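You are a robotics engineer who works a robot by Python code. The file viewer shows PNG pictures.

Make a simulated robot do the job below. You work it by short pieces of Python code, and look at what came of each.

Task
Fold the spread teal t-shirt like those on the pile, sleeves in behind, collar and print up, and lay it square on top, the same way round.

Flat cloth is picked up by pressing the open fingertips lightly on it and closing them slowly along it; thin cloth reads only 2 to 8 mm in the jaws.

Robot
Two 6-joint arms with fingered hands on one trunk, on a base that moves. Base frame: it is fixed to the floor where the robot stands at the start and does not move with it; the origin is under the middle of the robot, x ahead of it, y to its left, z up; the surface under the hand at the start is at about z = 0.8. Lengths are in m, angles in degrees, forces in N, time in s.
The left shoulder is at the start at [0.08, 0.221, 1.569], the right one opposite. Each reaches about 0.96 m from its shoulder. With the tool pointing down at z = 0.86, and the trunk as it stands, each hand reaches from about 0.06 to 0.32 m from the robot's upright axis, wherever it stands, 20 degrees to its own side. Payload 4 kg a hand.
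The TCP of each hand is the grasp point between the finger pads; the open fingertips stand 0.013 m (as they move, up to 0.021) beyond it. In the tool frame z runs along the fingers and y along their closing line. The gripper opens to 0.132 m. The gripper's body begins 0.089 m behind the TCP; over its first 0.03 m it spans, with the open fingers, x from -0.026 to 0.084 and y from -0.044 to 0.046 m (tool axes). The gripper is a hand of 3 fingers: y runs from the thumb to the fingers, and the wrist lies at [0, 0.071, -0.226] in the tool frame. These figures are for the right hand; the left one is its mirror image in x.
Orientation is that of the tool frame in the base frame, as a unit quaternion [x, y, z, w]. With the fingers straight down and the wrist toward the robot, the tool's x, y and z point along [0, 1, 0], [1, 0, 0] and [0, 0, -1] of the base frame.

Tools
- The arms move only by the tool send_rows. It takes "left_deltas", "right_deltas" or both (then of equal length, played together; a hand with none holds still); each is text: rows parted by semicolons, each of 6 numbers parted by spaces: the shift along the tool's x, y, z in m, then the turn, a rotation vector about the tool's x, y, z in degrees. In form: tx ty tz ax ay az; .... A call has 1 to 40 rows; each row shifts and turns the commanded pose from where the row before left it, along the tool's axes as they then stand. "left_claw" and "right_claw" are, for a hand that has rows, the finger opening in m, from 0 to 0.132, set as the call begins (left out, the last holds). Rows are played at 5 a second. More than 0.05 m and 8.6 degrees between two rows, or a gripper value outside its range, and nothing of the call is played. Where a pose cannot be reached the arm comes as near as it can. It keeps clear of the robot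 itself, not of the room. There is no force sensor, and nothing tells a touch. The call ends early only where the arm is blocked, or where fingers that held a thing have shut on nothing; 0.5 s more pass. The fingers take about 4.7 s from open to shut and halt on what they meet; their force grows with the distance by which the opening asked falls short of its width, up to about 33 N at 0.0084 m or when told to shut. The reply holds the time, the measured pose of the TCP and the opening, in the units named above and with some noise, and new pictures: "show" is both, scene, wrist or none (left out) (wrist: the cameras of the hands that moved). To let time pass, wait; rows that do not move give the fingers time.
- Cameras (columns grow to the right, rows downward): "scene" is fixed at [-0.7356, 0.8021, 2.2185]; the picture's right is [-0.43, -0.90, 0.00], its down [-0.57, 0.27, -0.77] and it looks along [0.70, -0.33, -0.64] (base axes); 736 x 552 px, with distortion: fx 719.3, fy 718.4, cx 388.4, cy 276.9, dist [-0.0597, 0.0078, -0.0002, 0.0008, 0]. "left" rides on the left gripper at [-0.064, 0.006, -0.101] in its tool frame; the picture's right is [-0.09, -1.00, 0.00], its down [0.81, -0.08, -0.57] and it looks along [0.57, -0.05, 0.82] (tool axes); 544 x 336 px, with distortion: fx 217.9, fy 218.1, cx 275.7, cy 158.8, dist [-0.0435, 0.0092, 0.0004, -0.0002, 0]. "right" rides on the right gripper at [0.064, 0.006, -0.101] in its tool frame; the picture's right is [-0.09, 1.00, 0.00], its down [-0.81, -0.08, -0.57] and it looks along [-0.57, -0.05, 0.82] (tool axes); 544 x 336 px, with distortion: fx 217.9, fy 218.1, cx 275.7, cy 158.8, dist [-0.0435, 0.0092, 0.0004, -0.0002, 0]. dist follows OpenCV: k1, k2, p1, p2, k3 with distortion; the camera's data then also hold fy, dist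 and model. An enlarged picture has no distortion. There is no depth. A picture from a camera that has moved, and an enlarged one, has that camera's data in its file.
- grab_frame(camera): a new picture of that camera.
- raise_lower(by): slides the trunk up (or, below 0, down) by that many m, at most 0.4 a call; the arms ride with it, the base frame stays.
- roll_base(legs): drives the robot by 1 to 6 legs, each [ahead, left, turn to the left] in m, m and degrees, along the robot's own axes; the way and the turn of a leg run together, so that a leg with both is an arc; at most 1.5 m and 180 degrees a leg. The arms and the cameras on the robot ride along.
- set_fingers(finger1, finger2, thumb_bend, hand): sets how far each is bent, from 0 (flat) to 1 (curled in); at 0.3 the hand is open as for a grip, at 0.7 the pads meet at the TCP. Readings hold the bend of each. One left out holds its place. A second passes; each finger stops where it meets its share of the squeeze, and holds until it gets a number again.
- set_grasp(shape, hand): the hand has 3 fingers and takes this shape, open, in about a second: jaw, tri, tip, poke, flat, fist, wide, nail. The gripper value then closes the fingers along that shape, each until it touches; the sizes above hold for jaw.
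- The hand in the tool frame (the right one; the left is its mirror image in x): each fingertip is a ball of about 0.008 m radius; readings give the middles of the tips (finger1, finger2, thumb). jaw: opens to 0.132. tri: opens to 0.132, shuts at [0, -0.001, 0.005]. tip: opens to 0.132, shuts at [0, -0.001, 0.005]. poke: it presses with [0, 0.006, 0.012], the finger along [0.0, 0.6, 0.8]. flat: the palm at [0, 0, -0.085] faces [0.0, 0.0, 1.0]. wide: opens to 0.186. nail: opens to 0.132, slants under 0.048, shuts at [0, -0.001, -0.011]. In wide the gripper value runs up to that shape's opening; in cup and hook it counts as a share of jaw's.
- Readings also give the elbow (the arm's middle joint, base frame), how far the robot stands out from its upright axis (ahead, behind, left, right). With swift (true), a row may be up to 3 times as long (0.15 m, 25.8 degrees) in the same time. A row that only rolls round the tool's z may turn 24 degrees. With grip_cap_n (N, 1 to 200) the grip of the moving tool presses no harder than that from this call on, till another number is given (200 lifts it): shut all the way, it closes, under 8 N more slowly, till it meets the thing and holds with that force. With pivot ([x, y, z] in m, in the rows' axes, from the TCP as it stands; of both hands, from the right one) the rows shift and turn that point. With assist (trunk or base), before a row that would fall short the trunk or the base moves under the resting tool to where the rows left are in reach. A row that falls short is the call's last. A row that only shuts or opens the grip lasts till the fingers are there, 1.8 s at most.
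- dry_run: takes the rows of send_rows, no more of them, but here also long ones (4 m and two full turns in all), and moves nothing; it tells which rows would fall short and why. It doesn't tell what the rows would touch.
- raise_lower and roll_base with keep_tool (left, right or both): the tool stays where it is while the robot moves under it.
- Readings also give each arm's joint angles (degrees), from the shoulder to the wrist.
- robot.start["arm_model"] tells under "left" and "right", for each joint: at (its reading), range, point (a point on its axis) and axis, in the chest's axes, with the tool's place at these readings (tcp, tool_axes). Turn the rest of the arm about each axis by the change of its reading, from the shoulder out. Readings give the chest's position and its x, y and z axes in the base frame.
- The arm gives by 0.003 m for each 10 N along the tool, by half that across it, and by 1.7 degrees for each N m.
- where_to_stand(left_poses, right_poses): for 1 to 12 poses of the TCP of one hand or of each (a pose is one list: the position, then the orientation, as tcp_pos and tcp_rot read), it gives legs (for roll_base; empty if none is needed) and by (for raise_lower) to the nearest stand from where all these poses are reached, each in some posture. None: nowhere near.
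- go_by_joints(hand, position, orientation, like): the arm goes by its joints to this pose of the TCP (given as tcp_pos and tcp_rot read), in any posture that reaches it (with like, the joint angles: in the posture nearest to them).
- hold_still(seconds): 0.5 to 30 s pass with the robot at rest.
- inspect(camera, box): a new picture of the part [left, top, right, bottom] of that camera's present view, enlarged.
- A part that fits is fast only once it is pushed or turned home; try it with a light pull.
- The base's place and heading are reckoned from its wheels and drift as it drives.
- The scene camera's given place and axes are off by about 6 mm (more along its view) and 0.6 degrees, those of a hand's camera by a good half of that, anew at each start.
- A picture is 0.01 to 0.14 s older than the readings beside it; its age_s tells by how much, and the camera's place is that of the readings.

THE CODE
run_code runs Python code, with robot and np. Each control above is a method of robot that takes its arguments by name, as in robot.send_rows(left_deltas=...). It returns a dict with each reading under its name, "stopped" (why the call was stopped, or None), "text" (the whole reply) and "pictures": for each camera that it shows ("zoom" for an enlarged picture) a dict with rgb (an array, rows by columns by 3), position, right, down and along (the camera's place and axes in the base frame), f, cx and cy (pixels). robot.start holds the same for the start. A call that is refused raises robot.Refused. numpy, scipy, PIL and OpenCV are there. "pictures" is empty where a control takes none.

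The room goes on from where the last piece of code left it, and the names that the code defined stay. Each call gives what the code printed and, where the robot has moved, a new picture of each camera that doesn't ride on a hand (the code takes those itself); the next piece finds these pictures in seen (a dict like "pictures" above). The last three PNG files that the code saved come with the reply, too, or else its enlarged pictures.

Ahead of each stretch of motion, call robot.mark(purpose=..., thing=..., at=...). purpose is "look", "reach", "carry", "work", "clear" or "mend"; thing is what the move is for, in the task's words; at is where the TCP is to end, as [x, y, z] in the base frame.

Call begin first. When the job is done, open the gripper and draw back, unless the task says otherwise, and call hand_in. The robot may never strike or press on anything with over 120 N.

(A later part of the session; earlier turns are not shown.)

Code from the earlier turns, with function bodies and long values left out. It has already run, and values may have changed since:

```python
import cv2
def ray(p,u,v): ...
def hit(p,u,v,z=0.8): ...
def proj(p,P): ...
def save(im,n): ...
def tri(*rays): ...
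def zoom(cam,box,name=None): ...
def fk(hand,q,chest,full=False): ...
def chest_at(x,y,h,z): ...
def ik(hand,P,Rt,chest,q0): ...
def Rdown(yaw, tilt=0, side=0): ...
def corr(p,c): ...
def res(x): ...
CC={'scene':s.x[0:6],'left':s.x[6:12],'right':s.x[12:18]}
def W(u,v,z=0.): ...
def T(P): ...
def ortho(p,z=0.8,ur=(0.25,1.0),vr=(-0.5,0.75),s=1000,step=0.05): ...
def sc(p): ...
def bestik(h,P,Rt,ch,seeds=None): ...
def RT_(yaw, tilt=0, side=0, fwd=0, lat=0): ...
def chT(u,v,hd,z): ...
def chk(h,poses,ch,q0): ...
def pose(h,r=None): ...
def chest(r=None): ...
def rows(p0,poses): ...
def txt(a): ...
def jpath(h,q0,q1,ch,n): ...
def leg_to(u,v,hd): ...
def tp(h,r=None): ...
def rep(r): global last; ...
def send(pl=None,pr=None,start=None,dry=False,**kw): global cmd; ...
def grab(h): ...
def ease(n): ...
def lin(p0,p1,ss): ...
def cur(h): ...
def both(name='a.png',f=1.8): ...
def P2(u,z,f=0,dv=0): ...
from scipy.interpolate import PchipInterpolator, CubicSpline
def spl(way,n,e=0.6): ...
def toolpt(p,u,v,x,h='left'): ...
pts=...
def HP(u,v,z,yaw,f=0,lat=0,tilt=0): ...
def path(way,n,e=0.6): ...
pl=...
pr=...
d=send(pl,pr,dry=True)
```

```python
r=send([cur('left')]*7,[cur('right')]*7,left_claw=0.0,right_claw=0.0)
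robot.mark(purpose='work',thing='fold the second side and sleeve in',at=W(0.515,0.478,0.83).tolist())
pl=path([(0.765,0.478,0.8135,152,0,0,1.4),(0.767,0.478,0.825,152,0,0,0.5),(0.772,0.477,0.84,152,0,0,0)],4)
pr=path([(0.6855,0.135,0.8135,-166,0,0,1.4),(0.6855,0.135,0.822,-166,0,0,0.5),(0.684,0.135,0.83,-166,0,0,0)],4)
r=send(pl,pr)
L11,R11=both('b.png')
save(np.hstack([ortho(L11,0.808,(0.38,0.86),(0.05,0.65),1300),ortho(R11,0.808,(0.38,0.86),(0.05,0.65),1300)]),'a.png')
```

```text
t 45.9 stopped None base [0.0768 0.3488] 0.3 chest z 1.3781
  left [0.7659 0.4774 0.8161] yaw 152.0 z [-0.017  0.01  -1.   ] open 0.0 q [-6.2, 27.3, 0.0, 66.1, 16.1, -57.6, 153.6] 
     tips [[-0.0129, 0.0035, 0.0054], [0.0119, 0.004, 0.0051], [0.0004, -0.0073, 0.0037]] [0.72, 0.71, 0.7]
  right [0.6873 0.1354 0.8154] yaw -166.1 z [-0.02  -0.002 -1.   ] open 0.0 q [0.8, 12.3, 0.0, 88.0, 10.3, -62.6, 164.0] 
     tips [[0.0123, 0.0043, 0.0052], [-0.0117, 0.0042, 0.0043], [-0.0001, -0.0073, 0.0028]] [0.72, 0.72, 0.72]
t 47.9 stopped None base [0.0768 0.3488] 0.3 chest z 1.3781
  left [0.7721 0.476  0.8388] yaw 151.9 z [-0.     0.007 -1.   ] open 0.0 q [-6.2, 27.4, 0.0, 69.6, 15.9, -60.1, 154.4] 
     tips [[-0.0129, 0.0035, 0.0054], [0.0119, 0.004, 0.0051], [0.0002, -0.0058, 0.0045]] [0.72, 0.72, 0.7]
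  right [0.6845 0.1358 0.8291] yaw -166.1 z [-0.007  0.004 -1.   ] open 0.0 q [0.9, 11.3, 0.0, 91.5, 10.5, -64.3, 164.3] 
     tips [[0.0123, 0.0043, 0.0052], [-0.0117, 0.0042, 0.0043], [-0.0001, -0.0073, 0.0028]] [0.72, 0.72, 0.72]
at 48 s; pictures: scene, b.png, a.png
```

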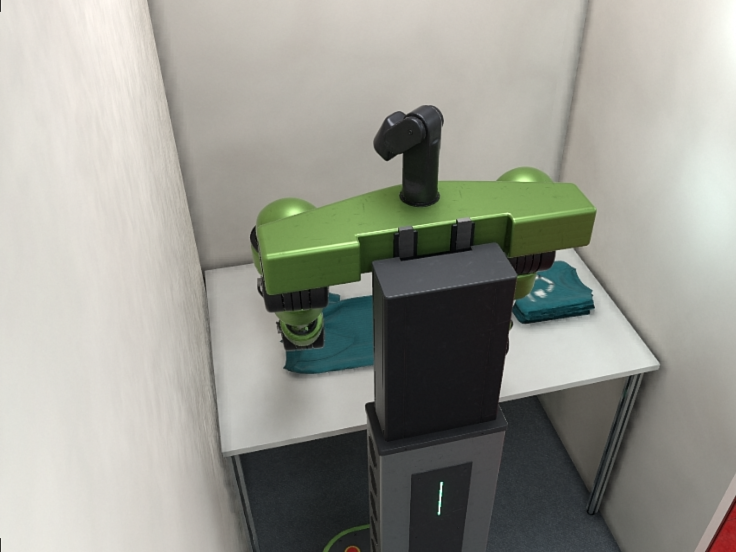

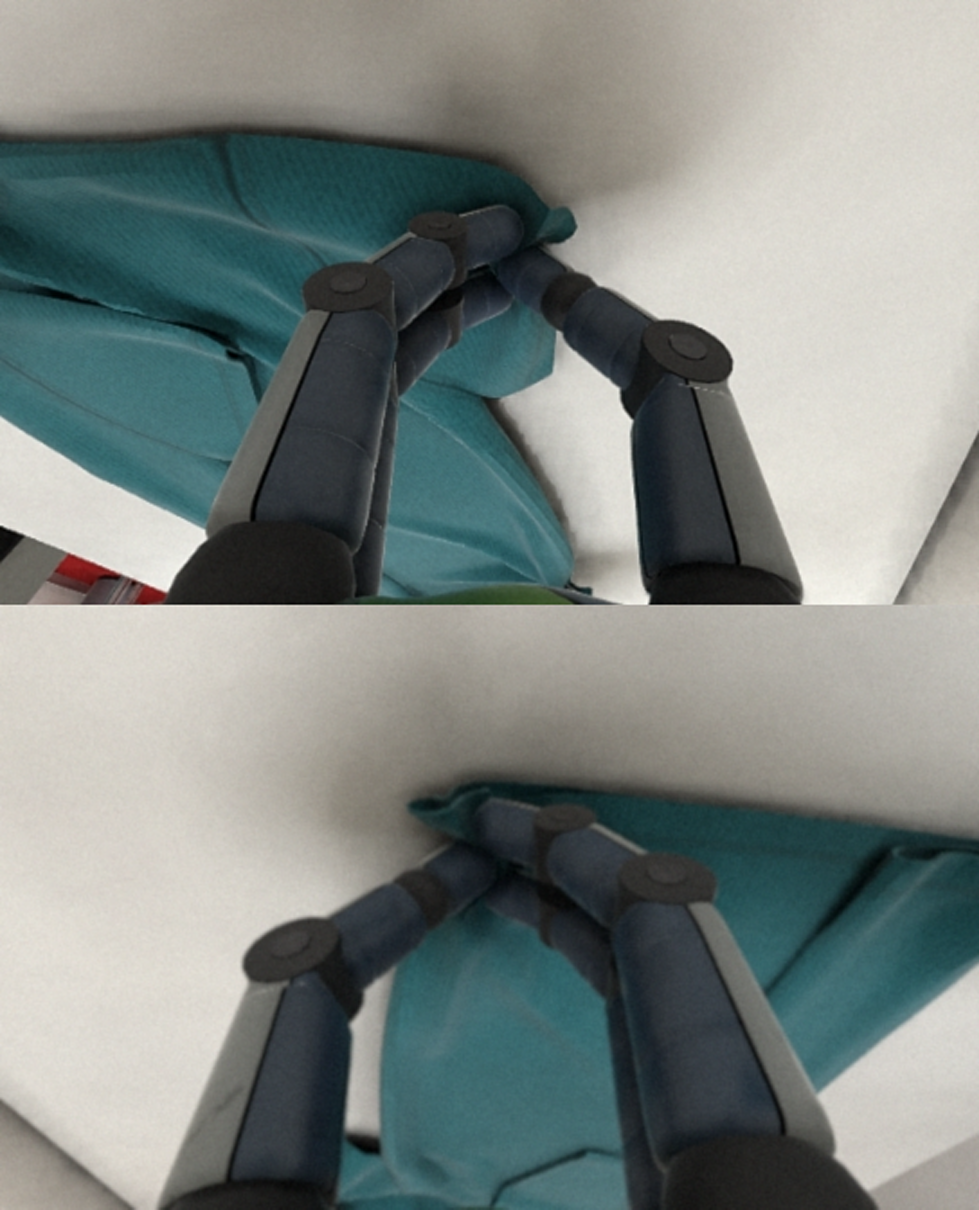

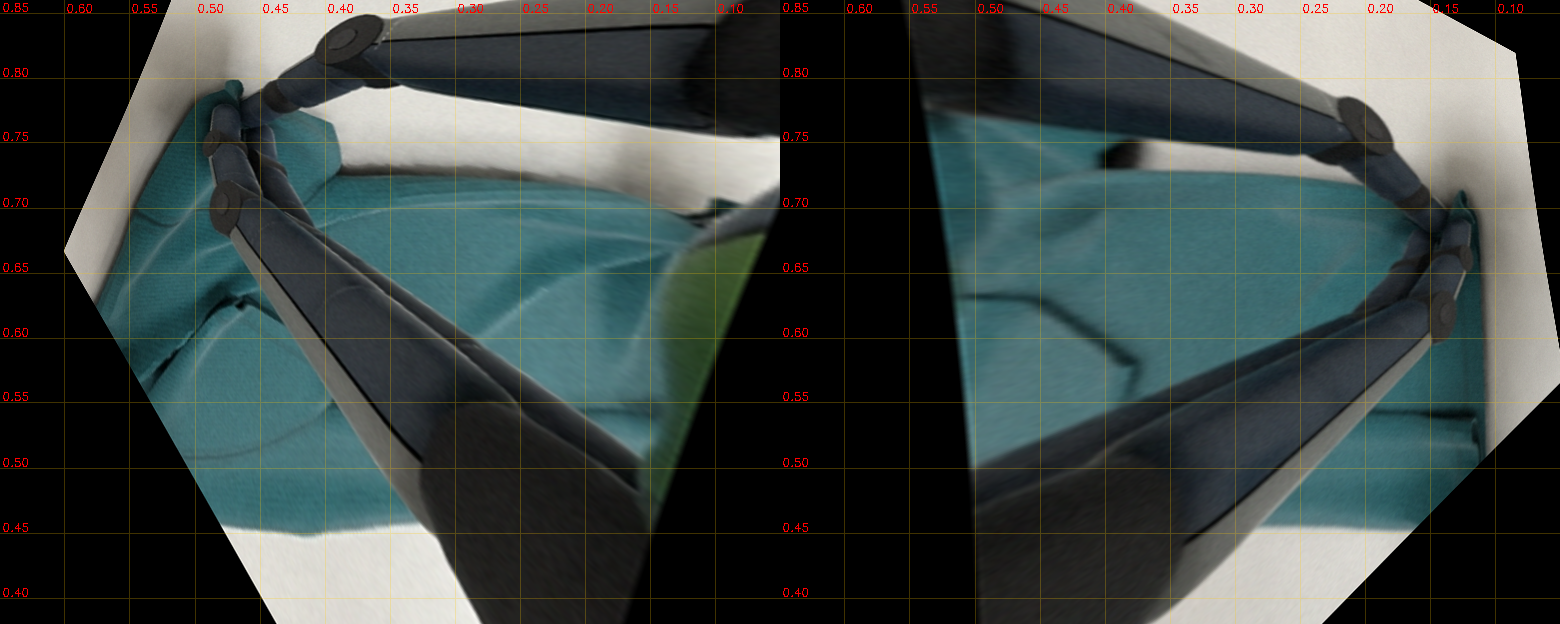

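```python
wl=[(0.772,0.477,0.84,152,0),(0.745,0.478,0.885,152,3),(0.70,0.479,0.912,152,8),(0.652,0.479,0.92,152,13),(0.605,0.479,0.908,152,19),(0.565,0.479,0.875,152,25),(0.543,0.479,0.84,152,28)]
wr=[(0.684,0.135,0.83,-166,0),(0.679,0.135,0.842,-166,3),(0.667,0.135,0.852,-166,8),(0.652,0.135,0.856,-166,13),(0.637,0.135,0.852,-166,19),(0.625,0.135,0.844,-166,25),(0.618,0.135,0.835,-166,28)]
def path_t(way,n,e=0.6):
    way=np.array(way,float); s=np.linspace(0,1,n+1)[1:]; s=(1-e)*s+e*s*s*(3-2*s)
    return [HP(*w) for w in PchipInterpolator(np.linspace(0,1,len(way)),way)(s)]
pl,pr=path_t(wl,18),path_t(wr,18)
d=send(pl,pr,dry=True)
if 'every row' in d['text']:
    r=send(pl,pr)
    L12,R12=both('b.png')
    save(np.hstack([ortho(L12,0.812,(0.38,0.8),(0.05,0.65),1300),ortho(R12,0.812,(0.38,0.8),(0.05,0.65),1300)]),'a.png')
    zz=zoom('scene',[270,280,390,390],'c.png')
```

```text
left rows 18 max 0.0214 2.61
right rows 18 max 0.0067 2.61
every row is in reach
left fingertips at the last pose, as now bent (base frame): [[0.632, 0.377, 0.836], [0.617, 0.359, 0.831], [0.63, 0.362, 0.838]]
right fingertips at the last pose, as now bent (base frame): [[0.632, 0.002, 0.829], [0.631, 0.026, 0.827], [0.64, 0.015, 0.835]]
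t 52.0 stopped None base [0.0768 0.3488] 0.3 chest z 1.3781
  left [0.543  0.4788 0.839 ] yaw 149.0 z [ 0.468  0.001 -0.884] open 0.0 q [-13.8, -23.7, 0.0, 118.4, 10.6, -29.4, 154.4] 
     tips [[-0.0116, 0.0034, 0.0055], [0.0126, 0.0032, 0.0047], [-0.0005, -0.0063, 0.0028]] [0.72, 0.72, 0.7]
  right [0.6186 0.1356 0.8346] yaw -164.3 z [ 0.467  0.004 -0.884] open 0.0 q [1.3, -14.0, 0.0, 109.8, 20.0, -30.4, 151.5] 
     tips [[0.0123, 0.0043, 0.0052], [-0.0117, 0.0042, 0.0043], [-0.0002, -0.0061, 0.0028]] [0.72, 0.72, 0.72]
at 52 s; pictures: scene, b.png, a.png, c.png
```

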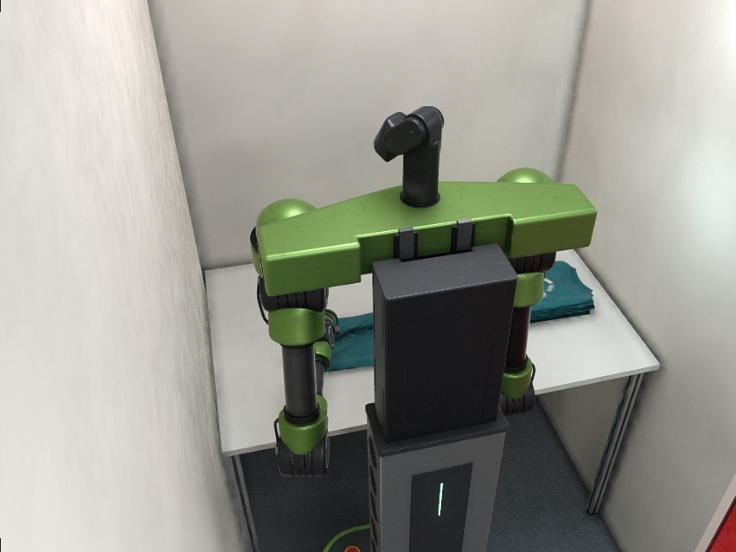

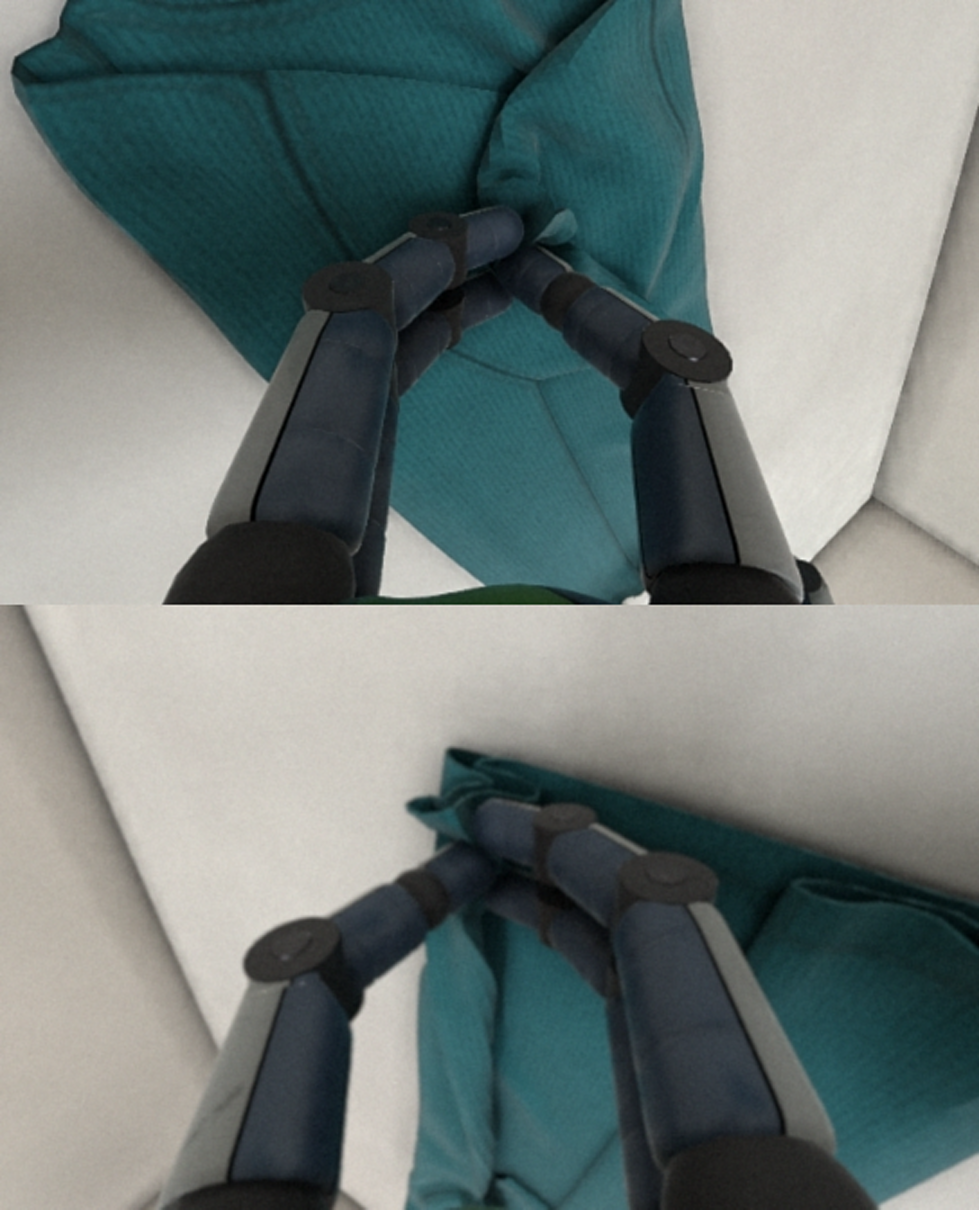

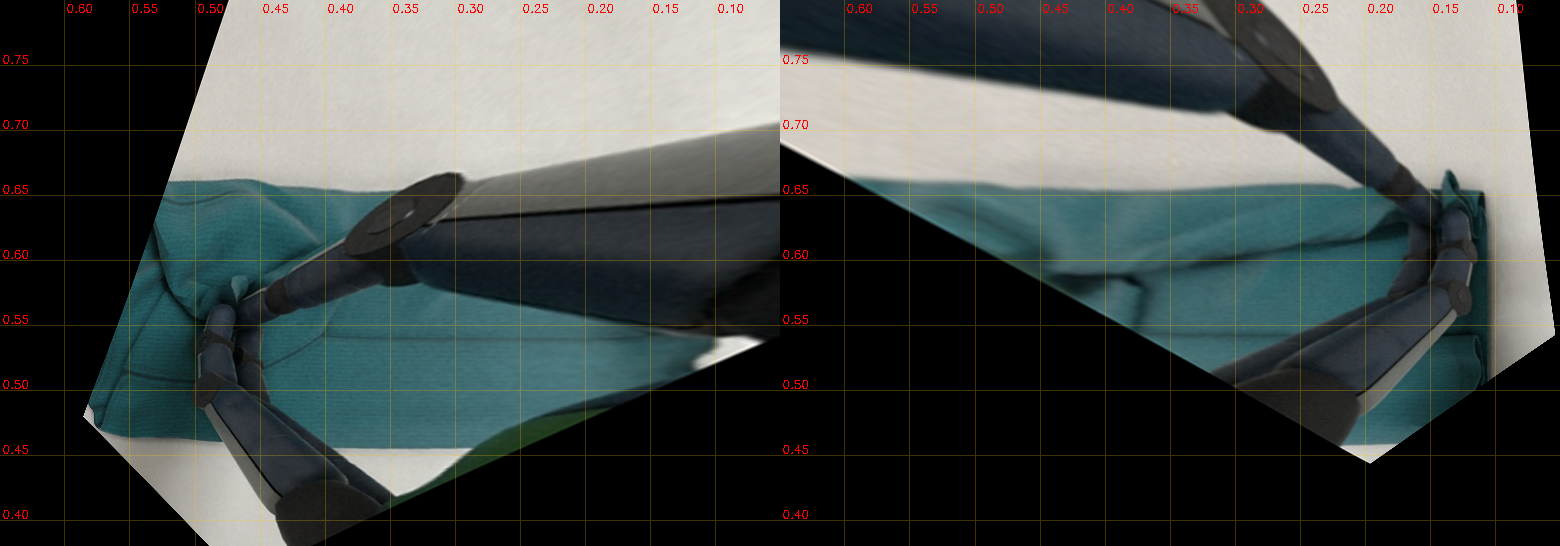

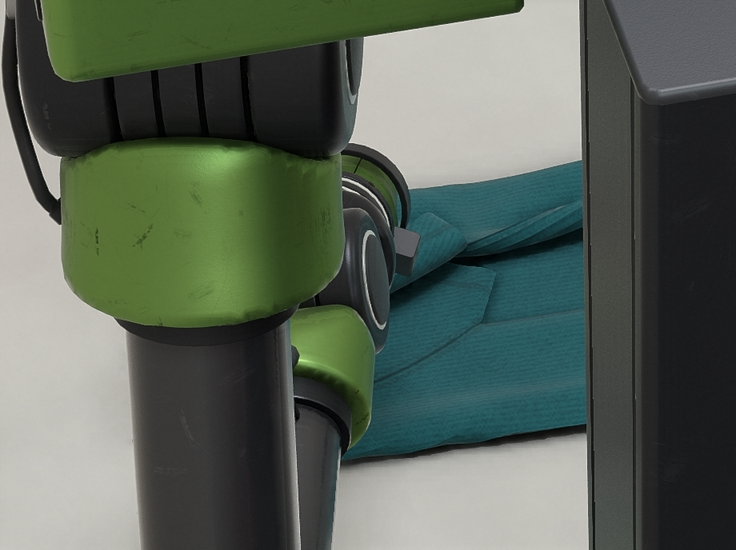

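```python
pl=path_t([(0.543,0.479,0.84,152,28),(0.535,0.479,0.835,152,30),(0.53,0.479,0.833,152,32)],3)
pr=path_t([(0.618,0.135,0.835,-166,28),(0.613,0.135,0.831,-166,30),(0.61,0.135,0.829,-166,32)],3)
r=send(pl,pr)
robot.mark(purpose='clear',thing='second side of the t-shirt',at=W(0.50,0.479,0.885).tolist())
zs_=[0.001,0.003,0.005,0.007,0.011,0.018,0.028,0.04,0.052]; us_=[0,0.001,0.003,0.006,0.011,0.018,0.025,0.03,0.032]
pl=[HP(0.53-a,0.479,0.833+b,152,32-b*120) for a,b in zip(us_,zs_)]
pr=[HP(0.61-a,0.135,0.829+b,-166,32-b*120) for a,b in zip(us_,zs_)]
r=send(pl,pr,left_claw=0.032,right_claw=0.032)
L13,R13=both('b.png')
save(np.hstack([ortho(L13,0.812,(0.38,0.8),(0.05,0.65),1300),ortho(R13,0.812,(0.38,0.8),(0.05,0.65),1300)]),'a.png')
```

```text
t 53.4 stopped None base [0.0768 0.3488] 0.3 chest z 1.3781
  left [0.5302 0.4782 0.8323] yaw 147.9 z [ 0.527  0.002 -0.85 ] open 0.0 q [-15.5, -27.2, 0.0, 117.5, 8.9, -21.2, 155.1] 
     tips [[-0.0116, 0.0034, 0.0055], [0.0126, 0.0032, 0.0047], [-0.0005, -0.0063, 0.0028]] [0.72, 0.72, 0.7]
  right [0.61   0.1355 0.8279] yaw -164.0 z [ 0.528 -0.003 -0.849] open 0.0 q [1.1, -16.9, 0.0, 109.2, 25.0, -23.2, 145.9] 
     tips [[0.0123, 0.0043, 0.0052], [-0.0117, 0.0042, 0.0043], [-0.0002, -0.0061, 0.0028]] [0.72, 0.72, 0.72]
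t 56.1 stopped None base [0.0768 0.3488] 0.3 chest z 1.3781
  left [0.4976 0.4784 0.8843] yaw 149.5 z [ 0.431 -0.002 -0.902] open 0.0322 q [-16.4, -29.5, 0.0, 130.5, 5.1, -37.6, 161.4] 
     tips [[-0.0113, 0.0245, 0.0047], [0.0119, 0.0239, 0.0046], [-0.0001, -0.0239, 0.0036]] [0.6, 0.6, 0.6]
  right [0.5779 0.135  0.8808] yaw -164.9 z [ 0.437  0.002 -0.9  ] open 0.0319 q [1.5, -18.9, 0.0, 122.4, 15.8, -39.6, 156.7] 
     tips [[0.0117, 0.0243, 0.0042], [-0.0116, 0.0239, 0.0043], [0.0, -0.0248, 0.0045]] [0.6, 0.6, 0.6]
at 56 s; pictures: scene, b.png, a.png
```

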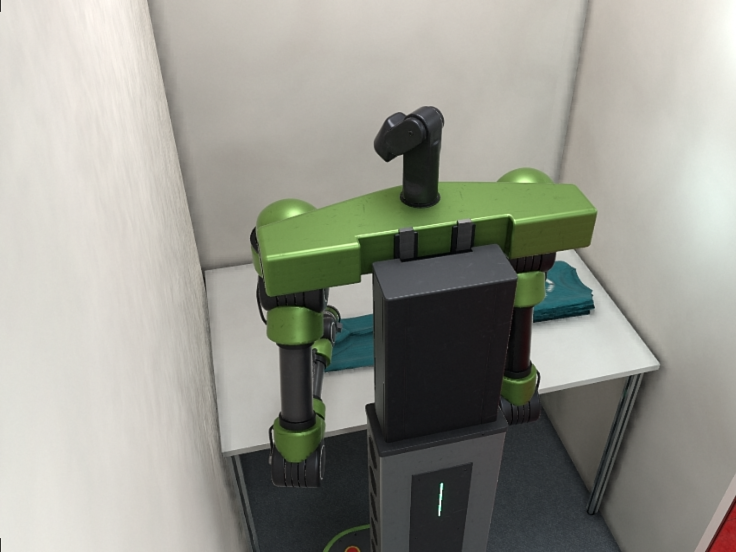

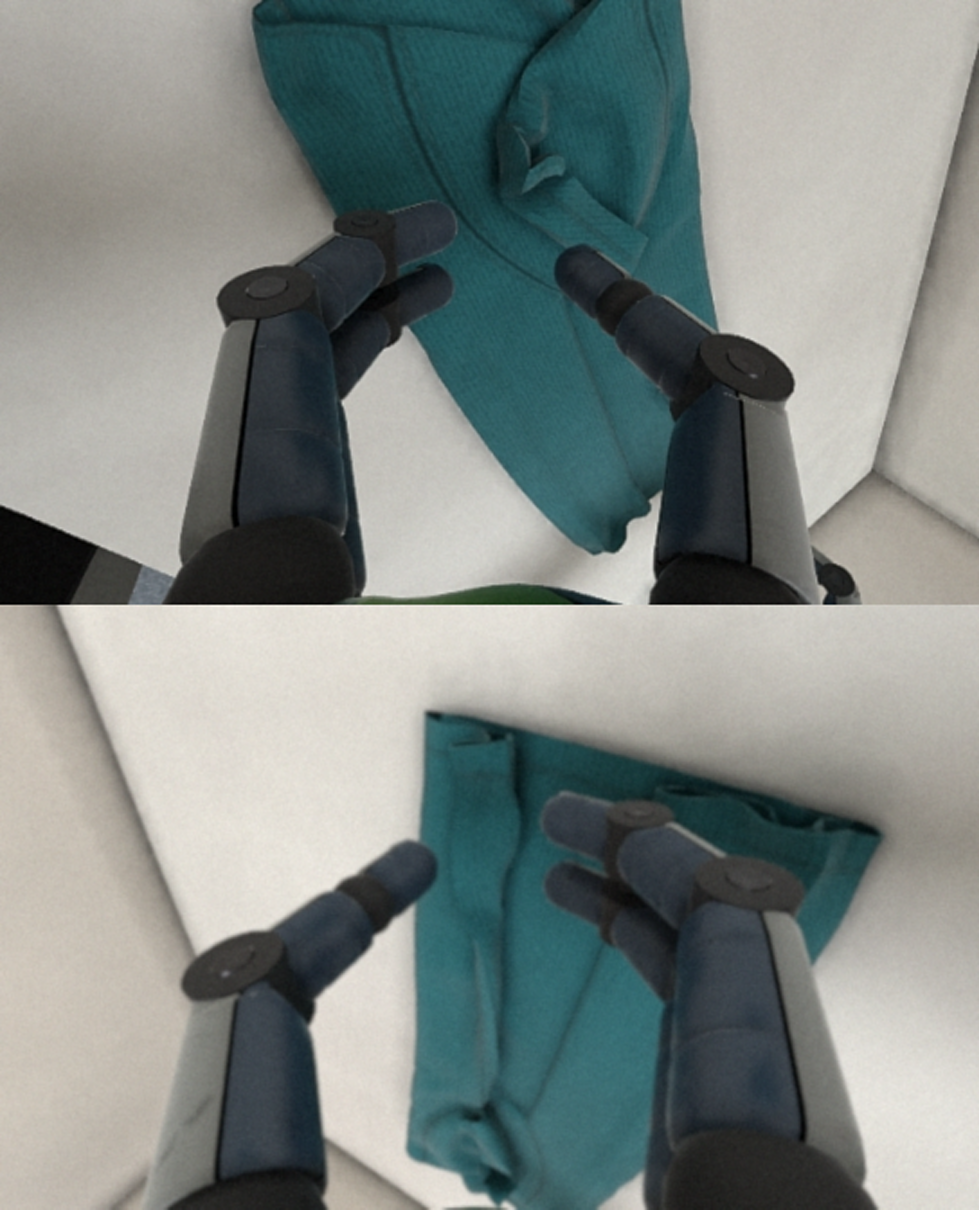

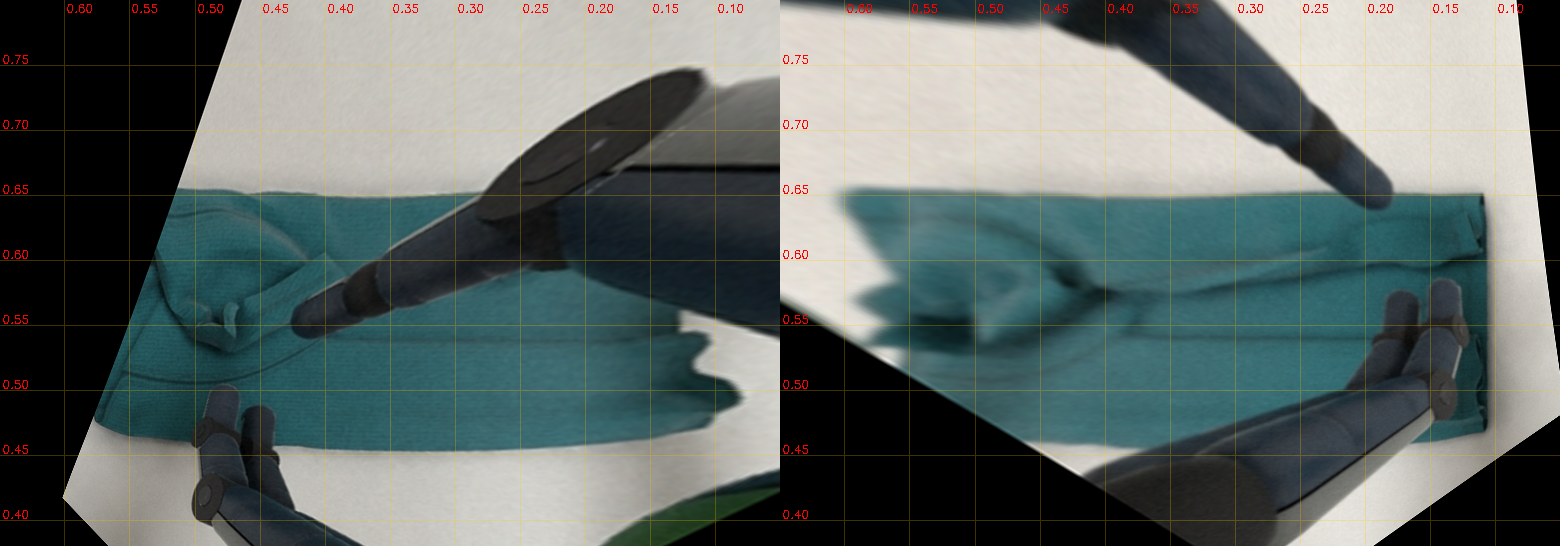

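```python
a=zoom('left',[220,0,420,170]); b=zoom('right',[200,240,340,336])
save(cv2.resize(a['rgb'],None,fx=2.2,fy=2.2,interpolation=cv2.INTER_CUBIC),'a.png'); save(cv2.resize(b['rgb'],None,fx=1.8,fy=1.8,interpolation=cv2.INTER_CUBIC),'b.png')
zz=zoom('scene',[300,295,380,375],'c.png')
zA,zB=corr(a,CC['left']),corr(b,CC['right'])
```

```text
at 56 s; pictures: a.png, b.png, c.png
```

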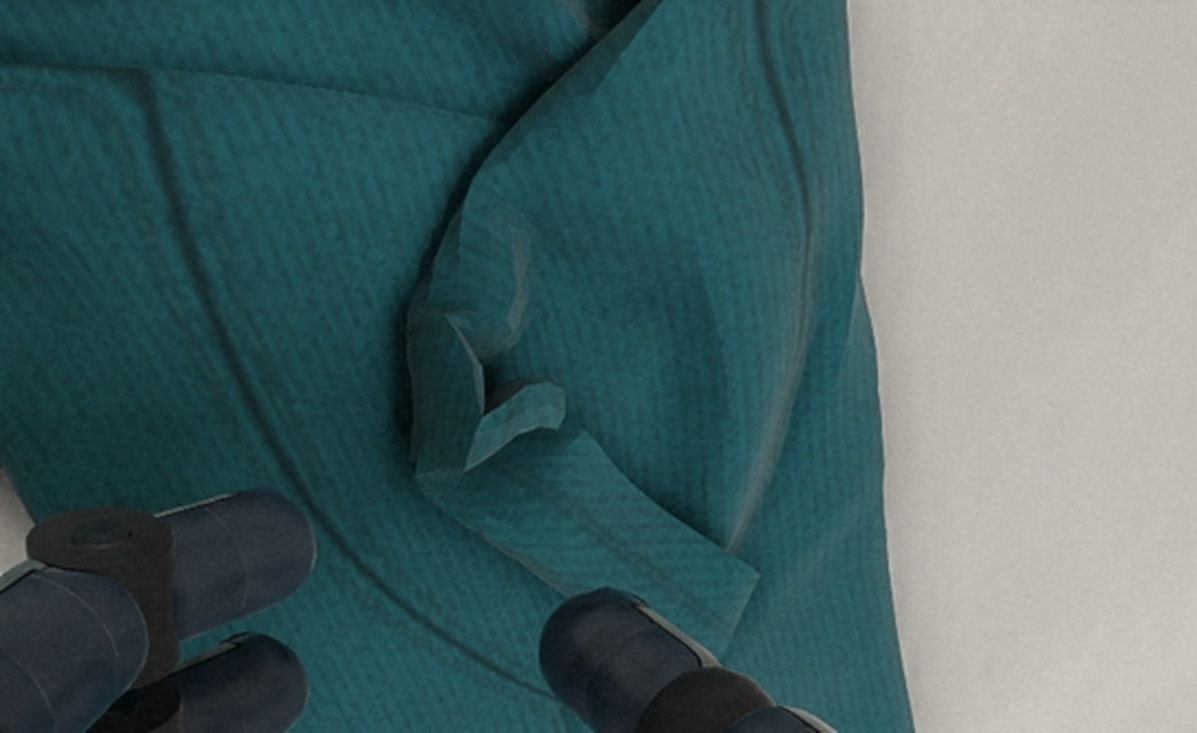

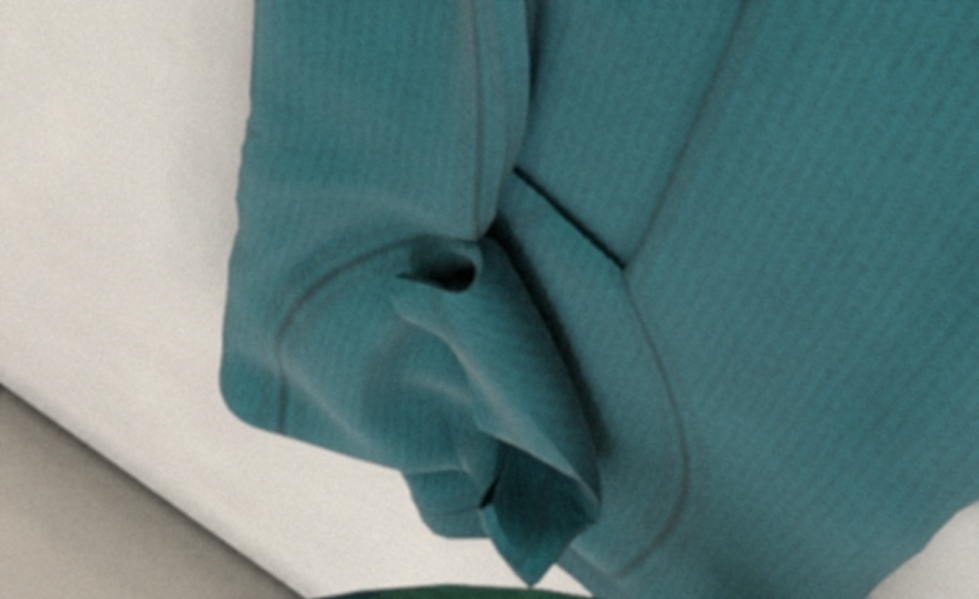

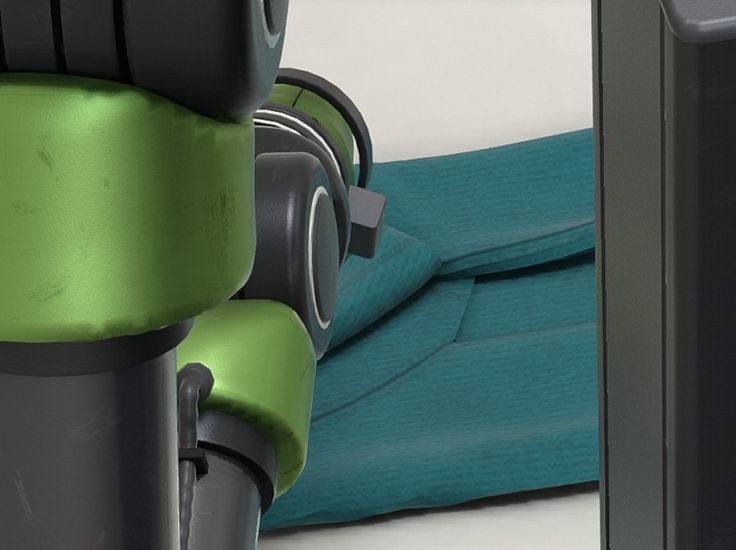

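```python
zS=sc(zz)
def tA(u,v): return ray(zA,u/2.2,v/2.2)
def tB(u,v): return ray(zB,u/1.8,v/1.8)
for n,a,b in [('cuff low corner',(758,575),(397,278)),('tipA',(452,317),(530,585)),('tipB',(555,400),(530,585)),('tipB2',(560,420),(483,510)),('notch',(470,468),(497,437)),('outer',(416,470),(598,505)),('mid edge',(630,490),(455,350))]:
    P,e=tri(tA(*a),tB(*b)); print(n,T(P),np.round(e,4))
P,e=tri(ray(zS,441,266),tB(490,235)); print('armpit',T(P),e)
P,e=tri(ray(zS,455,342),tB(625,268)); print('armpit1',T(P),e)
P,e=tri(ray(zS,385,223),tB(397,278),tA(758,575)); print('cuff low',T(P),e)
for z in (0.82,0.83,0.84): print(z,[T(hit(zA,u/2.2,v/2.2,z))[:2].round(3).tolist() for u,v in [(410,320),(416,470),(570,590),(555,400),(630,490),(758,575)]])
```

```text
cuff low corner [0.5931 0.4125 0.8277] [0.0008 0.0008]
tipA [0.5366 0.5044 0.8382] [0.0017 0.0017]
tipB [0.5409 0.4854 0.8463] [0.0062 0.0062]
tipB2 [0.5527 0.4777 0.8374] [0.0006 0.0006]
notch [0.5484 0.4711 0.8202] [0.0094 0.0094]
outer [0.5268 0.4779 0.8219] [0.0002 0.0002]
mid edge [0.5738 0.4466 0.8197] [0.0014 0.0014]
armpit [0.5754 0.3896 0.8187] [np.float64(0.0014384522146376722), np.float64(0.001438452214637857)]
armpit1 [0.543  0.3914 0.8077] [np.float64(0.0005568255640039936), np.float64(0.0005568255640039799)]
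cuff low [0.5939 0.4106 0.8289] [np.float64(0.0029908948415254236), np.float64(0.001982792014394894), np.float64(0.002009606674709689)]
0.82 [[0.538, 0.503], [0.528, 0.477], [0.55, 0.433], [0.561, 0.475], [0.572, 0.447], [0.6, 0.406]]
0.83 [[0.534, 0.505], [0.524, 0.481], [0.546, 0.44], [0.556, 0.479], [0.566, 0.453], [0.592, 0.414]]
0.84 [[0.531, 0.508], [0.521, 0.485], [0.541, 0.446], [0.551, 0.483], [0.56, 0.458], [0.585, 0.422]]
at 56 s; pictures: none, as the robot has not moved
```

```python
def TP(u,v,z,yaw,op,tilt=5,f=0):
    Rm=RT_(yaw,tilt=tilt,fwd=f); return (W(u,v,z)-Rm@np.array([0,-(op/2+0.009),0.004]),Rm)
robot.mark(purpose='mend',thing='curled cuff of the second sleeve',at=TP(0.50,0.44,0.828,146,0.09)[0].tolist())
mid=TP(0.598,0.466,0.865,146,0.09); end=TP(0.598,0.466,0.826,146,0.09)
pl=lin(cur('left'),mid,ease(8))+lin(mid,end,[.3,.62,.87,1])
stroke=[TP(u,v,z,146,0.09) for u,v,z in [(0.592,0.464,0.826),(0.581,0.461,0.826),(0.568,0.457,0.827),(0.554,0.453,0.829),(0.54,0.449,0.83),(0.526,0.445,0.829),(0.513,0.441,0.827),(0.501,0.438,0.827),(0.491,0.435,0.832),(0.485,0.433,0.845)]]
d=send(pl+stroke,None,dry=True)
if 'every row' in d['text']:
    r=send(pl,None,left_claw=0.09)
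    L14,R14=both('b.png')
    b=zoom('right',[200,240,340,336]); save(cv2.resize(b['rgb'],None,fx=1.8,fy=1.8,interpolation=cv2.INTER_CUBIC),'a.png')
```

```text
left rows 22 max 0.0147 5.64
every row is in reach
left fingertips at the last pose, as now bent (base frame): [[0.512, 0.396, 0.85], [0.496, 0.379, 0.85], [0.539, 0.353, 0.847]]
t 59.0 stopped None base [0.0768 0.3488] 0.3 chest z 1.3781
  left [0.5535 0.4951 0.8343] yaw 146.1 z [-0.075  0.051 -0.996] open 0.0913 q [-7.1, -3.4, 0.0, 110.6, 15.4, -75.8, 153.4] 
     tips [[-0.0122, 0.0531, 0.0062], [0.0116, 0.0532, 0.0061], [-0.0003, -0.0538, 0.0046]] [0.43, 0.43, 0.42]
  right [0.5781 0.1354 0.8804] yaw -164.9 z [ 0.437  0.002 -0.9  ] open 0.0319 q [1.4, -19.0, 0.0, 122.5, 15.7, -39.5, 156.8] 
     tips [[0.0117, 0.0243, 0.0042], [-0.0116, 0.0239, 0.0043], [0.0, -0.0248, 0.0045]] [0.6, 0.6, 0.6]
at 59 s; pictures: scene, b.png, a.png
```

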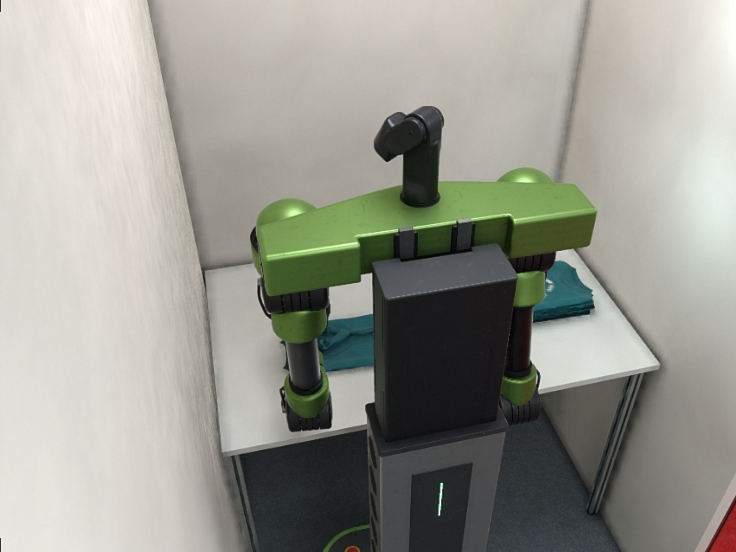

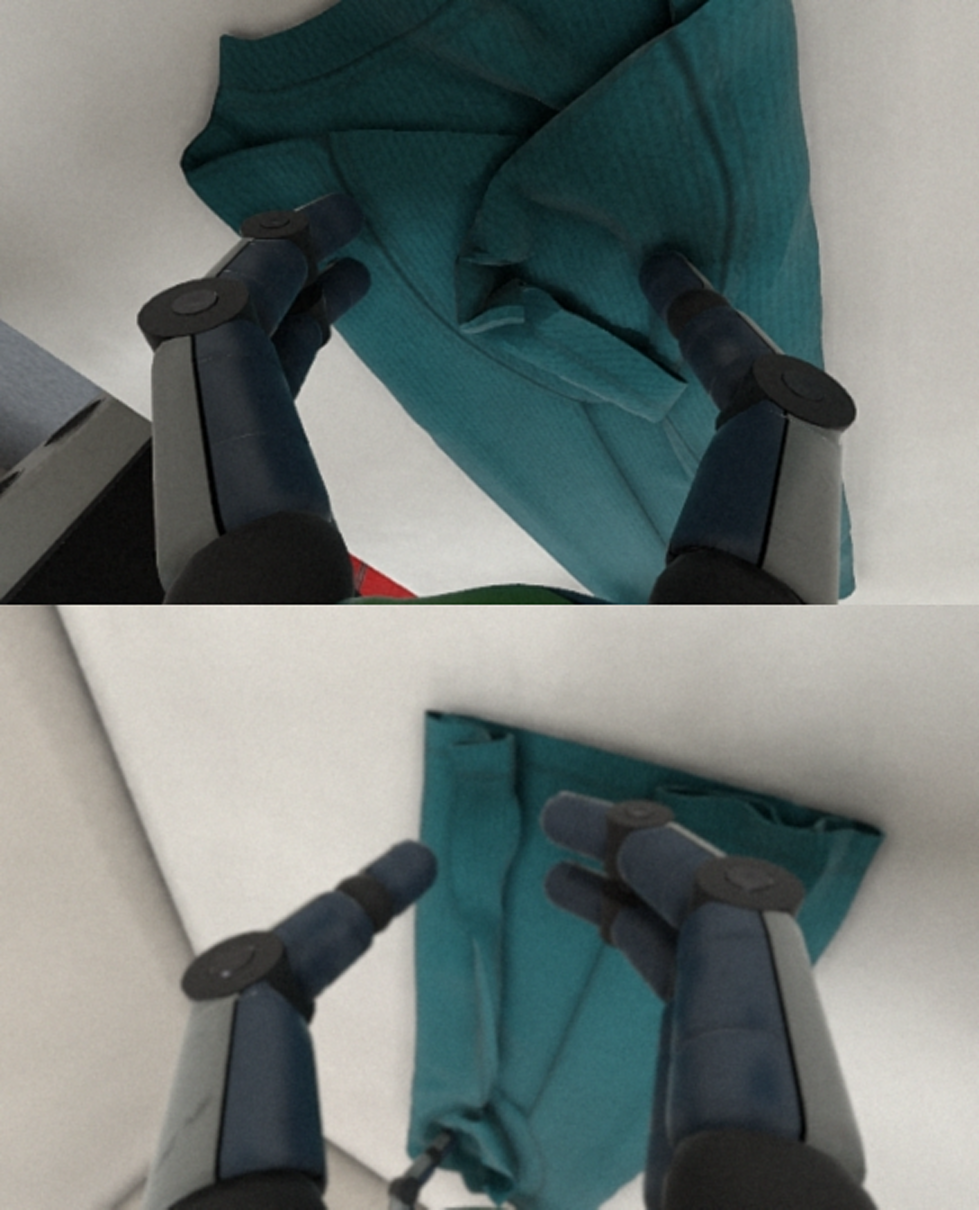

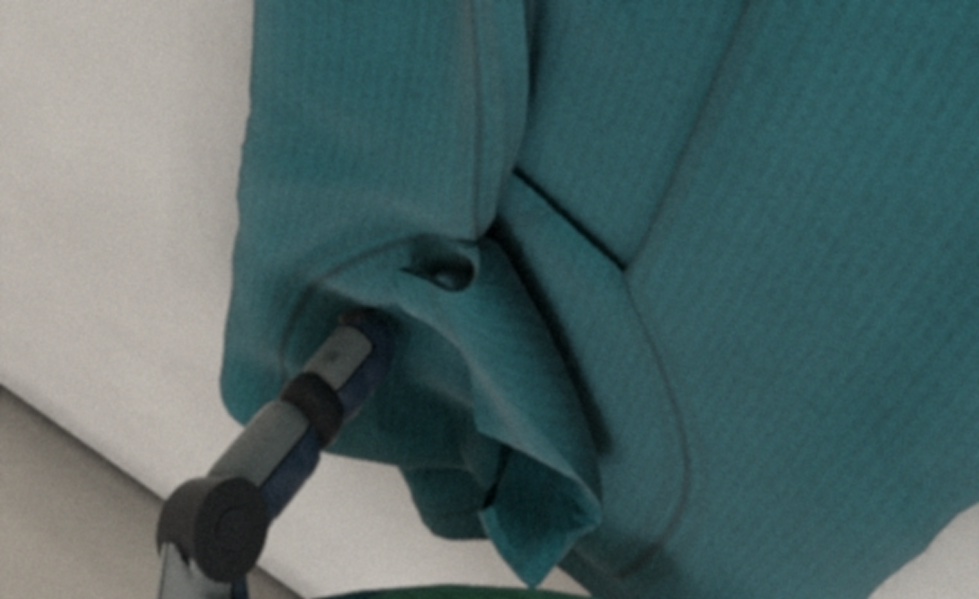

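```python
r=send(stroke,None)
L15,R15=both('b.png')
b=zoom('right',[200,240,340,336]); save(cv2.resize(b['rgb'],None,fx=1.8,fy=1.8,interpolation=cv2.INTER_CUBIC),'a.png')
```

```text
t 61.6 stopped None base [0.0768 0.3488] 0.3 chest z 1.3781
  left [0.4407 0.4628 0.8527] yaw 146.2 z [-0.075  0.051 -0.996] open 0.0913 q [-17.7, -19.1, 0.0, 127.6, 9.5, -74.9, 163.9] 
     tips [[-0.0122, 0.0531, 0.0062], [0.0116, 0.0532, 0.0061], [-0.0003, -0.0538, 0.0046]] [0.43, 0.43, 0.42]
  right [0.5779 0.1354 0.8805] yaw -164.9 z [ 0.437  0.002 -0.9  ] open 0.0319 q [1.4, -19.0, 0.0, 122.4, 15.7, -39.5, 156.8] 
     tips [[0.0117, 0.0243, 0.0042], [-0.0116, 0.0239, 0.0043], [0.0, -0.0248, 0.0045]] [0.6, 0.6, 0.6]
at 62 s; pictures: scene, b.png, a.png
```

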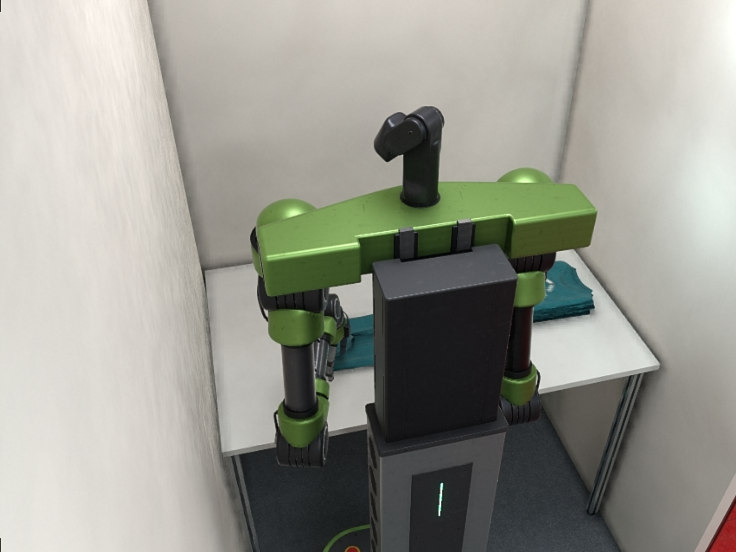

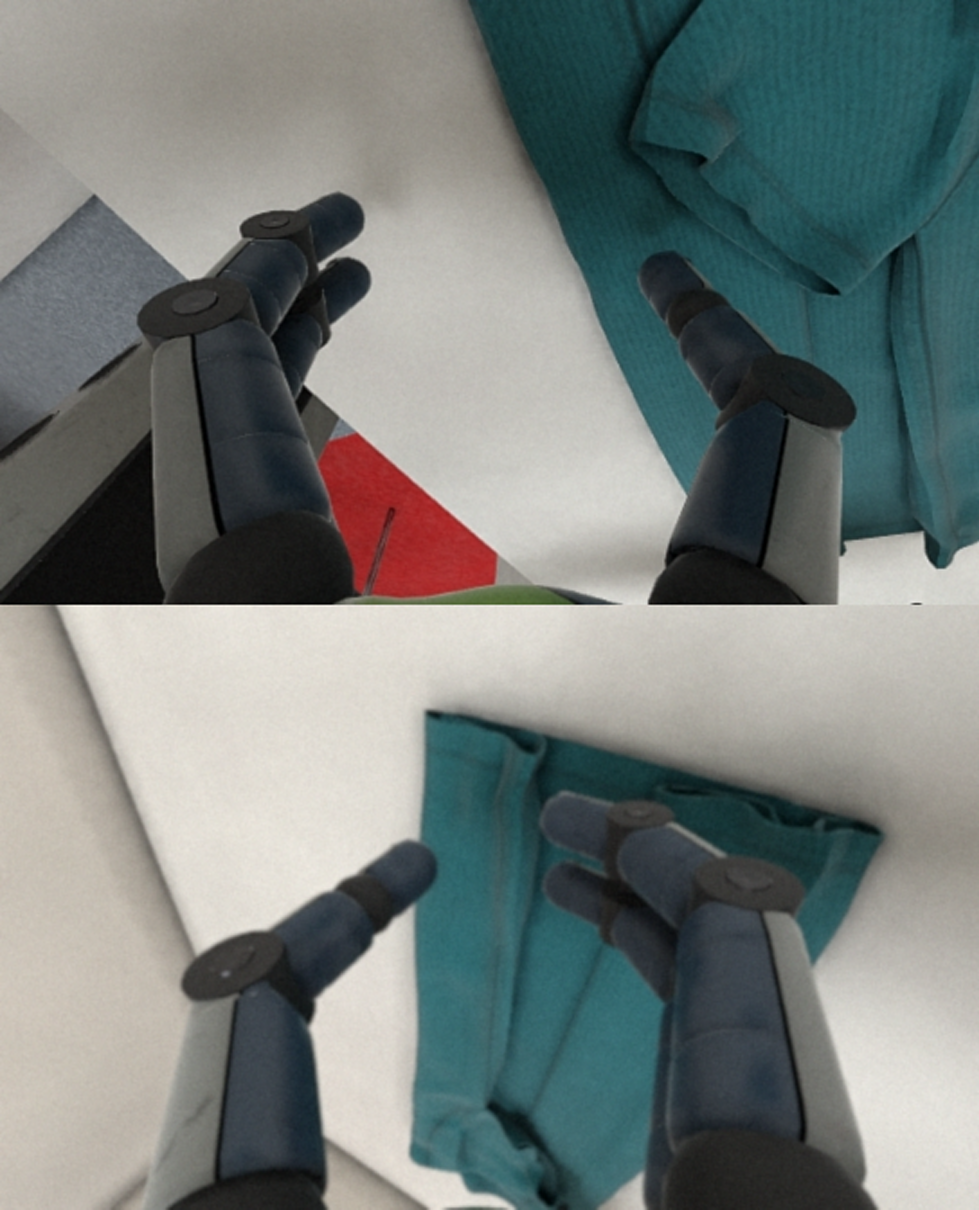

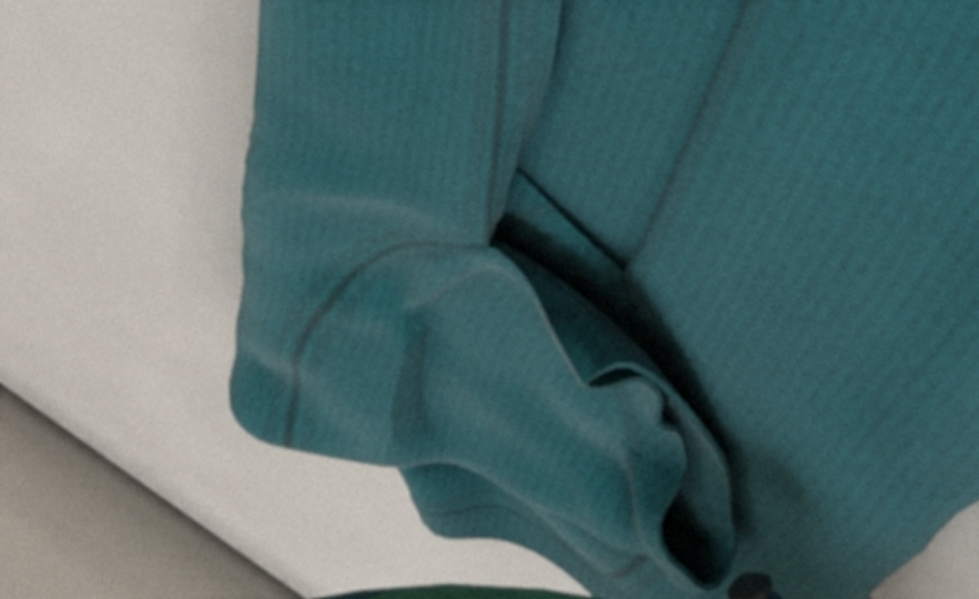

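```python
def seg(p0,p1,n): return lin(p0,p1,np.linspace(0,1,n+1)[1:])
def test(keysL,keysR,n=5):
    pl=[];pr=[];a,b=cur('left'),cur('right')
    for kl,kr in zip(keysL,keysR):
        pl+=seg(a,kl,n);pr+=seg(b,kr,n);a,b=kl,kr
    d=robot.dry_run(left_deltas=txt(rows(cur('left'),pl)),right_deltas=txt(rows(cur('right'),pr)))
    return '\n'.join(l for l in d['text'].split('\n') if 'fingertips at' not in l)
for yw in (95,115,135):
  for name,uL,uR in (('left far',0.625,0.495),('left near',0.495,0.625)):
    KL=[HP(uL,0.35,0.93,140),HP(uL,0.14,0.88,yw),HP(uL,0.14,0.815,yw),HP(uL,0.35,1.0,yw),HP(uL,0.56,0.84,yw,0,-12)]
    KR=[HP(uR,0.13,0.90,-140),HP(uR,0.14,0.88,-yw),HP(uR,0.14,0.815,-yw),HP(uR,0.35,1.0,-yw),HP(uR,0.56,0.84,-yw,0,-12)]
    print('==',yw,name); print(test(KL,KR))
```

```text
== 95 left far
right hand would fall short: row 25 (row 25: the arm would meet the other arm; short by 0.037 m and 1.0 degrees; the last pose is in reach with the trunk moved by -0.2 m; with assist the robot looks for a place from which the rows are in reach)
== 95 left near
left hand would fall short: row 10, 11 (row 10: the arm would meet the other arm; short by 0.005 m and 1.0 degrees; another posture of the arm reaches the last pose; with assist the robot looks for a place from which the rows are in reach)
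right hand would fall short: row 11 (row 11: the arm would meet the other arm; short by 0.007 m and 0.0 degrees; another posture of the arm reaches the last pose; with assist the robot looks for a place from which the rows are in reach)
== 115 left far
right hand would fall short: row 25 (row 25: the arm would meet the other arm; short by 0.046 m and 2.0 degrees; the last pose is in reach with the trunk moved by -0.2 m; with assist the robot looks for a place from which the rows are in reach)
== 115 left near
left hand would fall short: row 10, 11 (row 10: the arm would meet the other arm; short by 0.008 m and 1.0 degrees; another posture of the arm reaches the last pose; with assist the robot looks for a place from which the rows are in reach)
right hand would fall short: row 11 (row 11: the arm would meet the other arm; short by 0.007 m and 0.0 degrees; the last pose is in reach with the trunk moved by -0.05 m; with assist the robot looks for a place from which the rows are in reach)
== 135 left far
left hand would fall short: row 9, 10, 11, 12, 13, 14, 15, 16 (row 9: joint 6 at its end (1 is at the shoulder); short by 0.023 m and 0.0 degrees; another posture of the arm reaches the last pose; with assist the robot looks for a place from which the rows are in reach)
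right hand would fall short: row 21, 22, 23, 24, 25 (row 21: joint 6 at its end (1 is at the shoulder); short by 0.019 m and 1.0 degrees; no clear posture reaches the last pose from here; it does with the base 0.1 m ahead and 0.0 to the left and the trunk moved by 0.15; with assist the robot looks for a place from which the rows are in reach)
== 135 left near
left hand would fall short: row 6, 7, 8, 9, 10, 11, 12, 13, 14, 15, 16, 17, 18, 19 (row 6: joint 6 at its end (1 is at the shoulder); short by 0.04 m and 1.0 degrees; another posture of the arm reaches the last pose; with assist the robot looks for a place from which the rows are in reach)
right hand would fall short: row 24, 25 (row 24: joint 6 at its end (1 is at the shoulder); short by 0.036 m and 2.0 degrees; the last pose is in reach with the trunk moved by -0.55 m; with assist the robot looks for a place from which the rows are in reach)
at 62 s; pictures: scene
```

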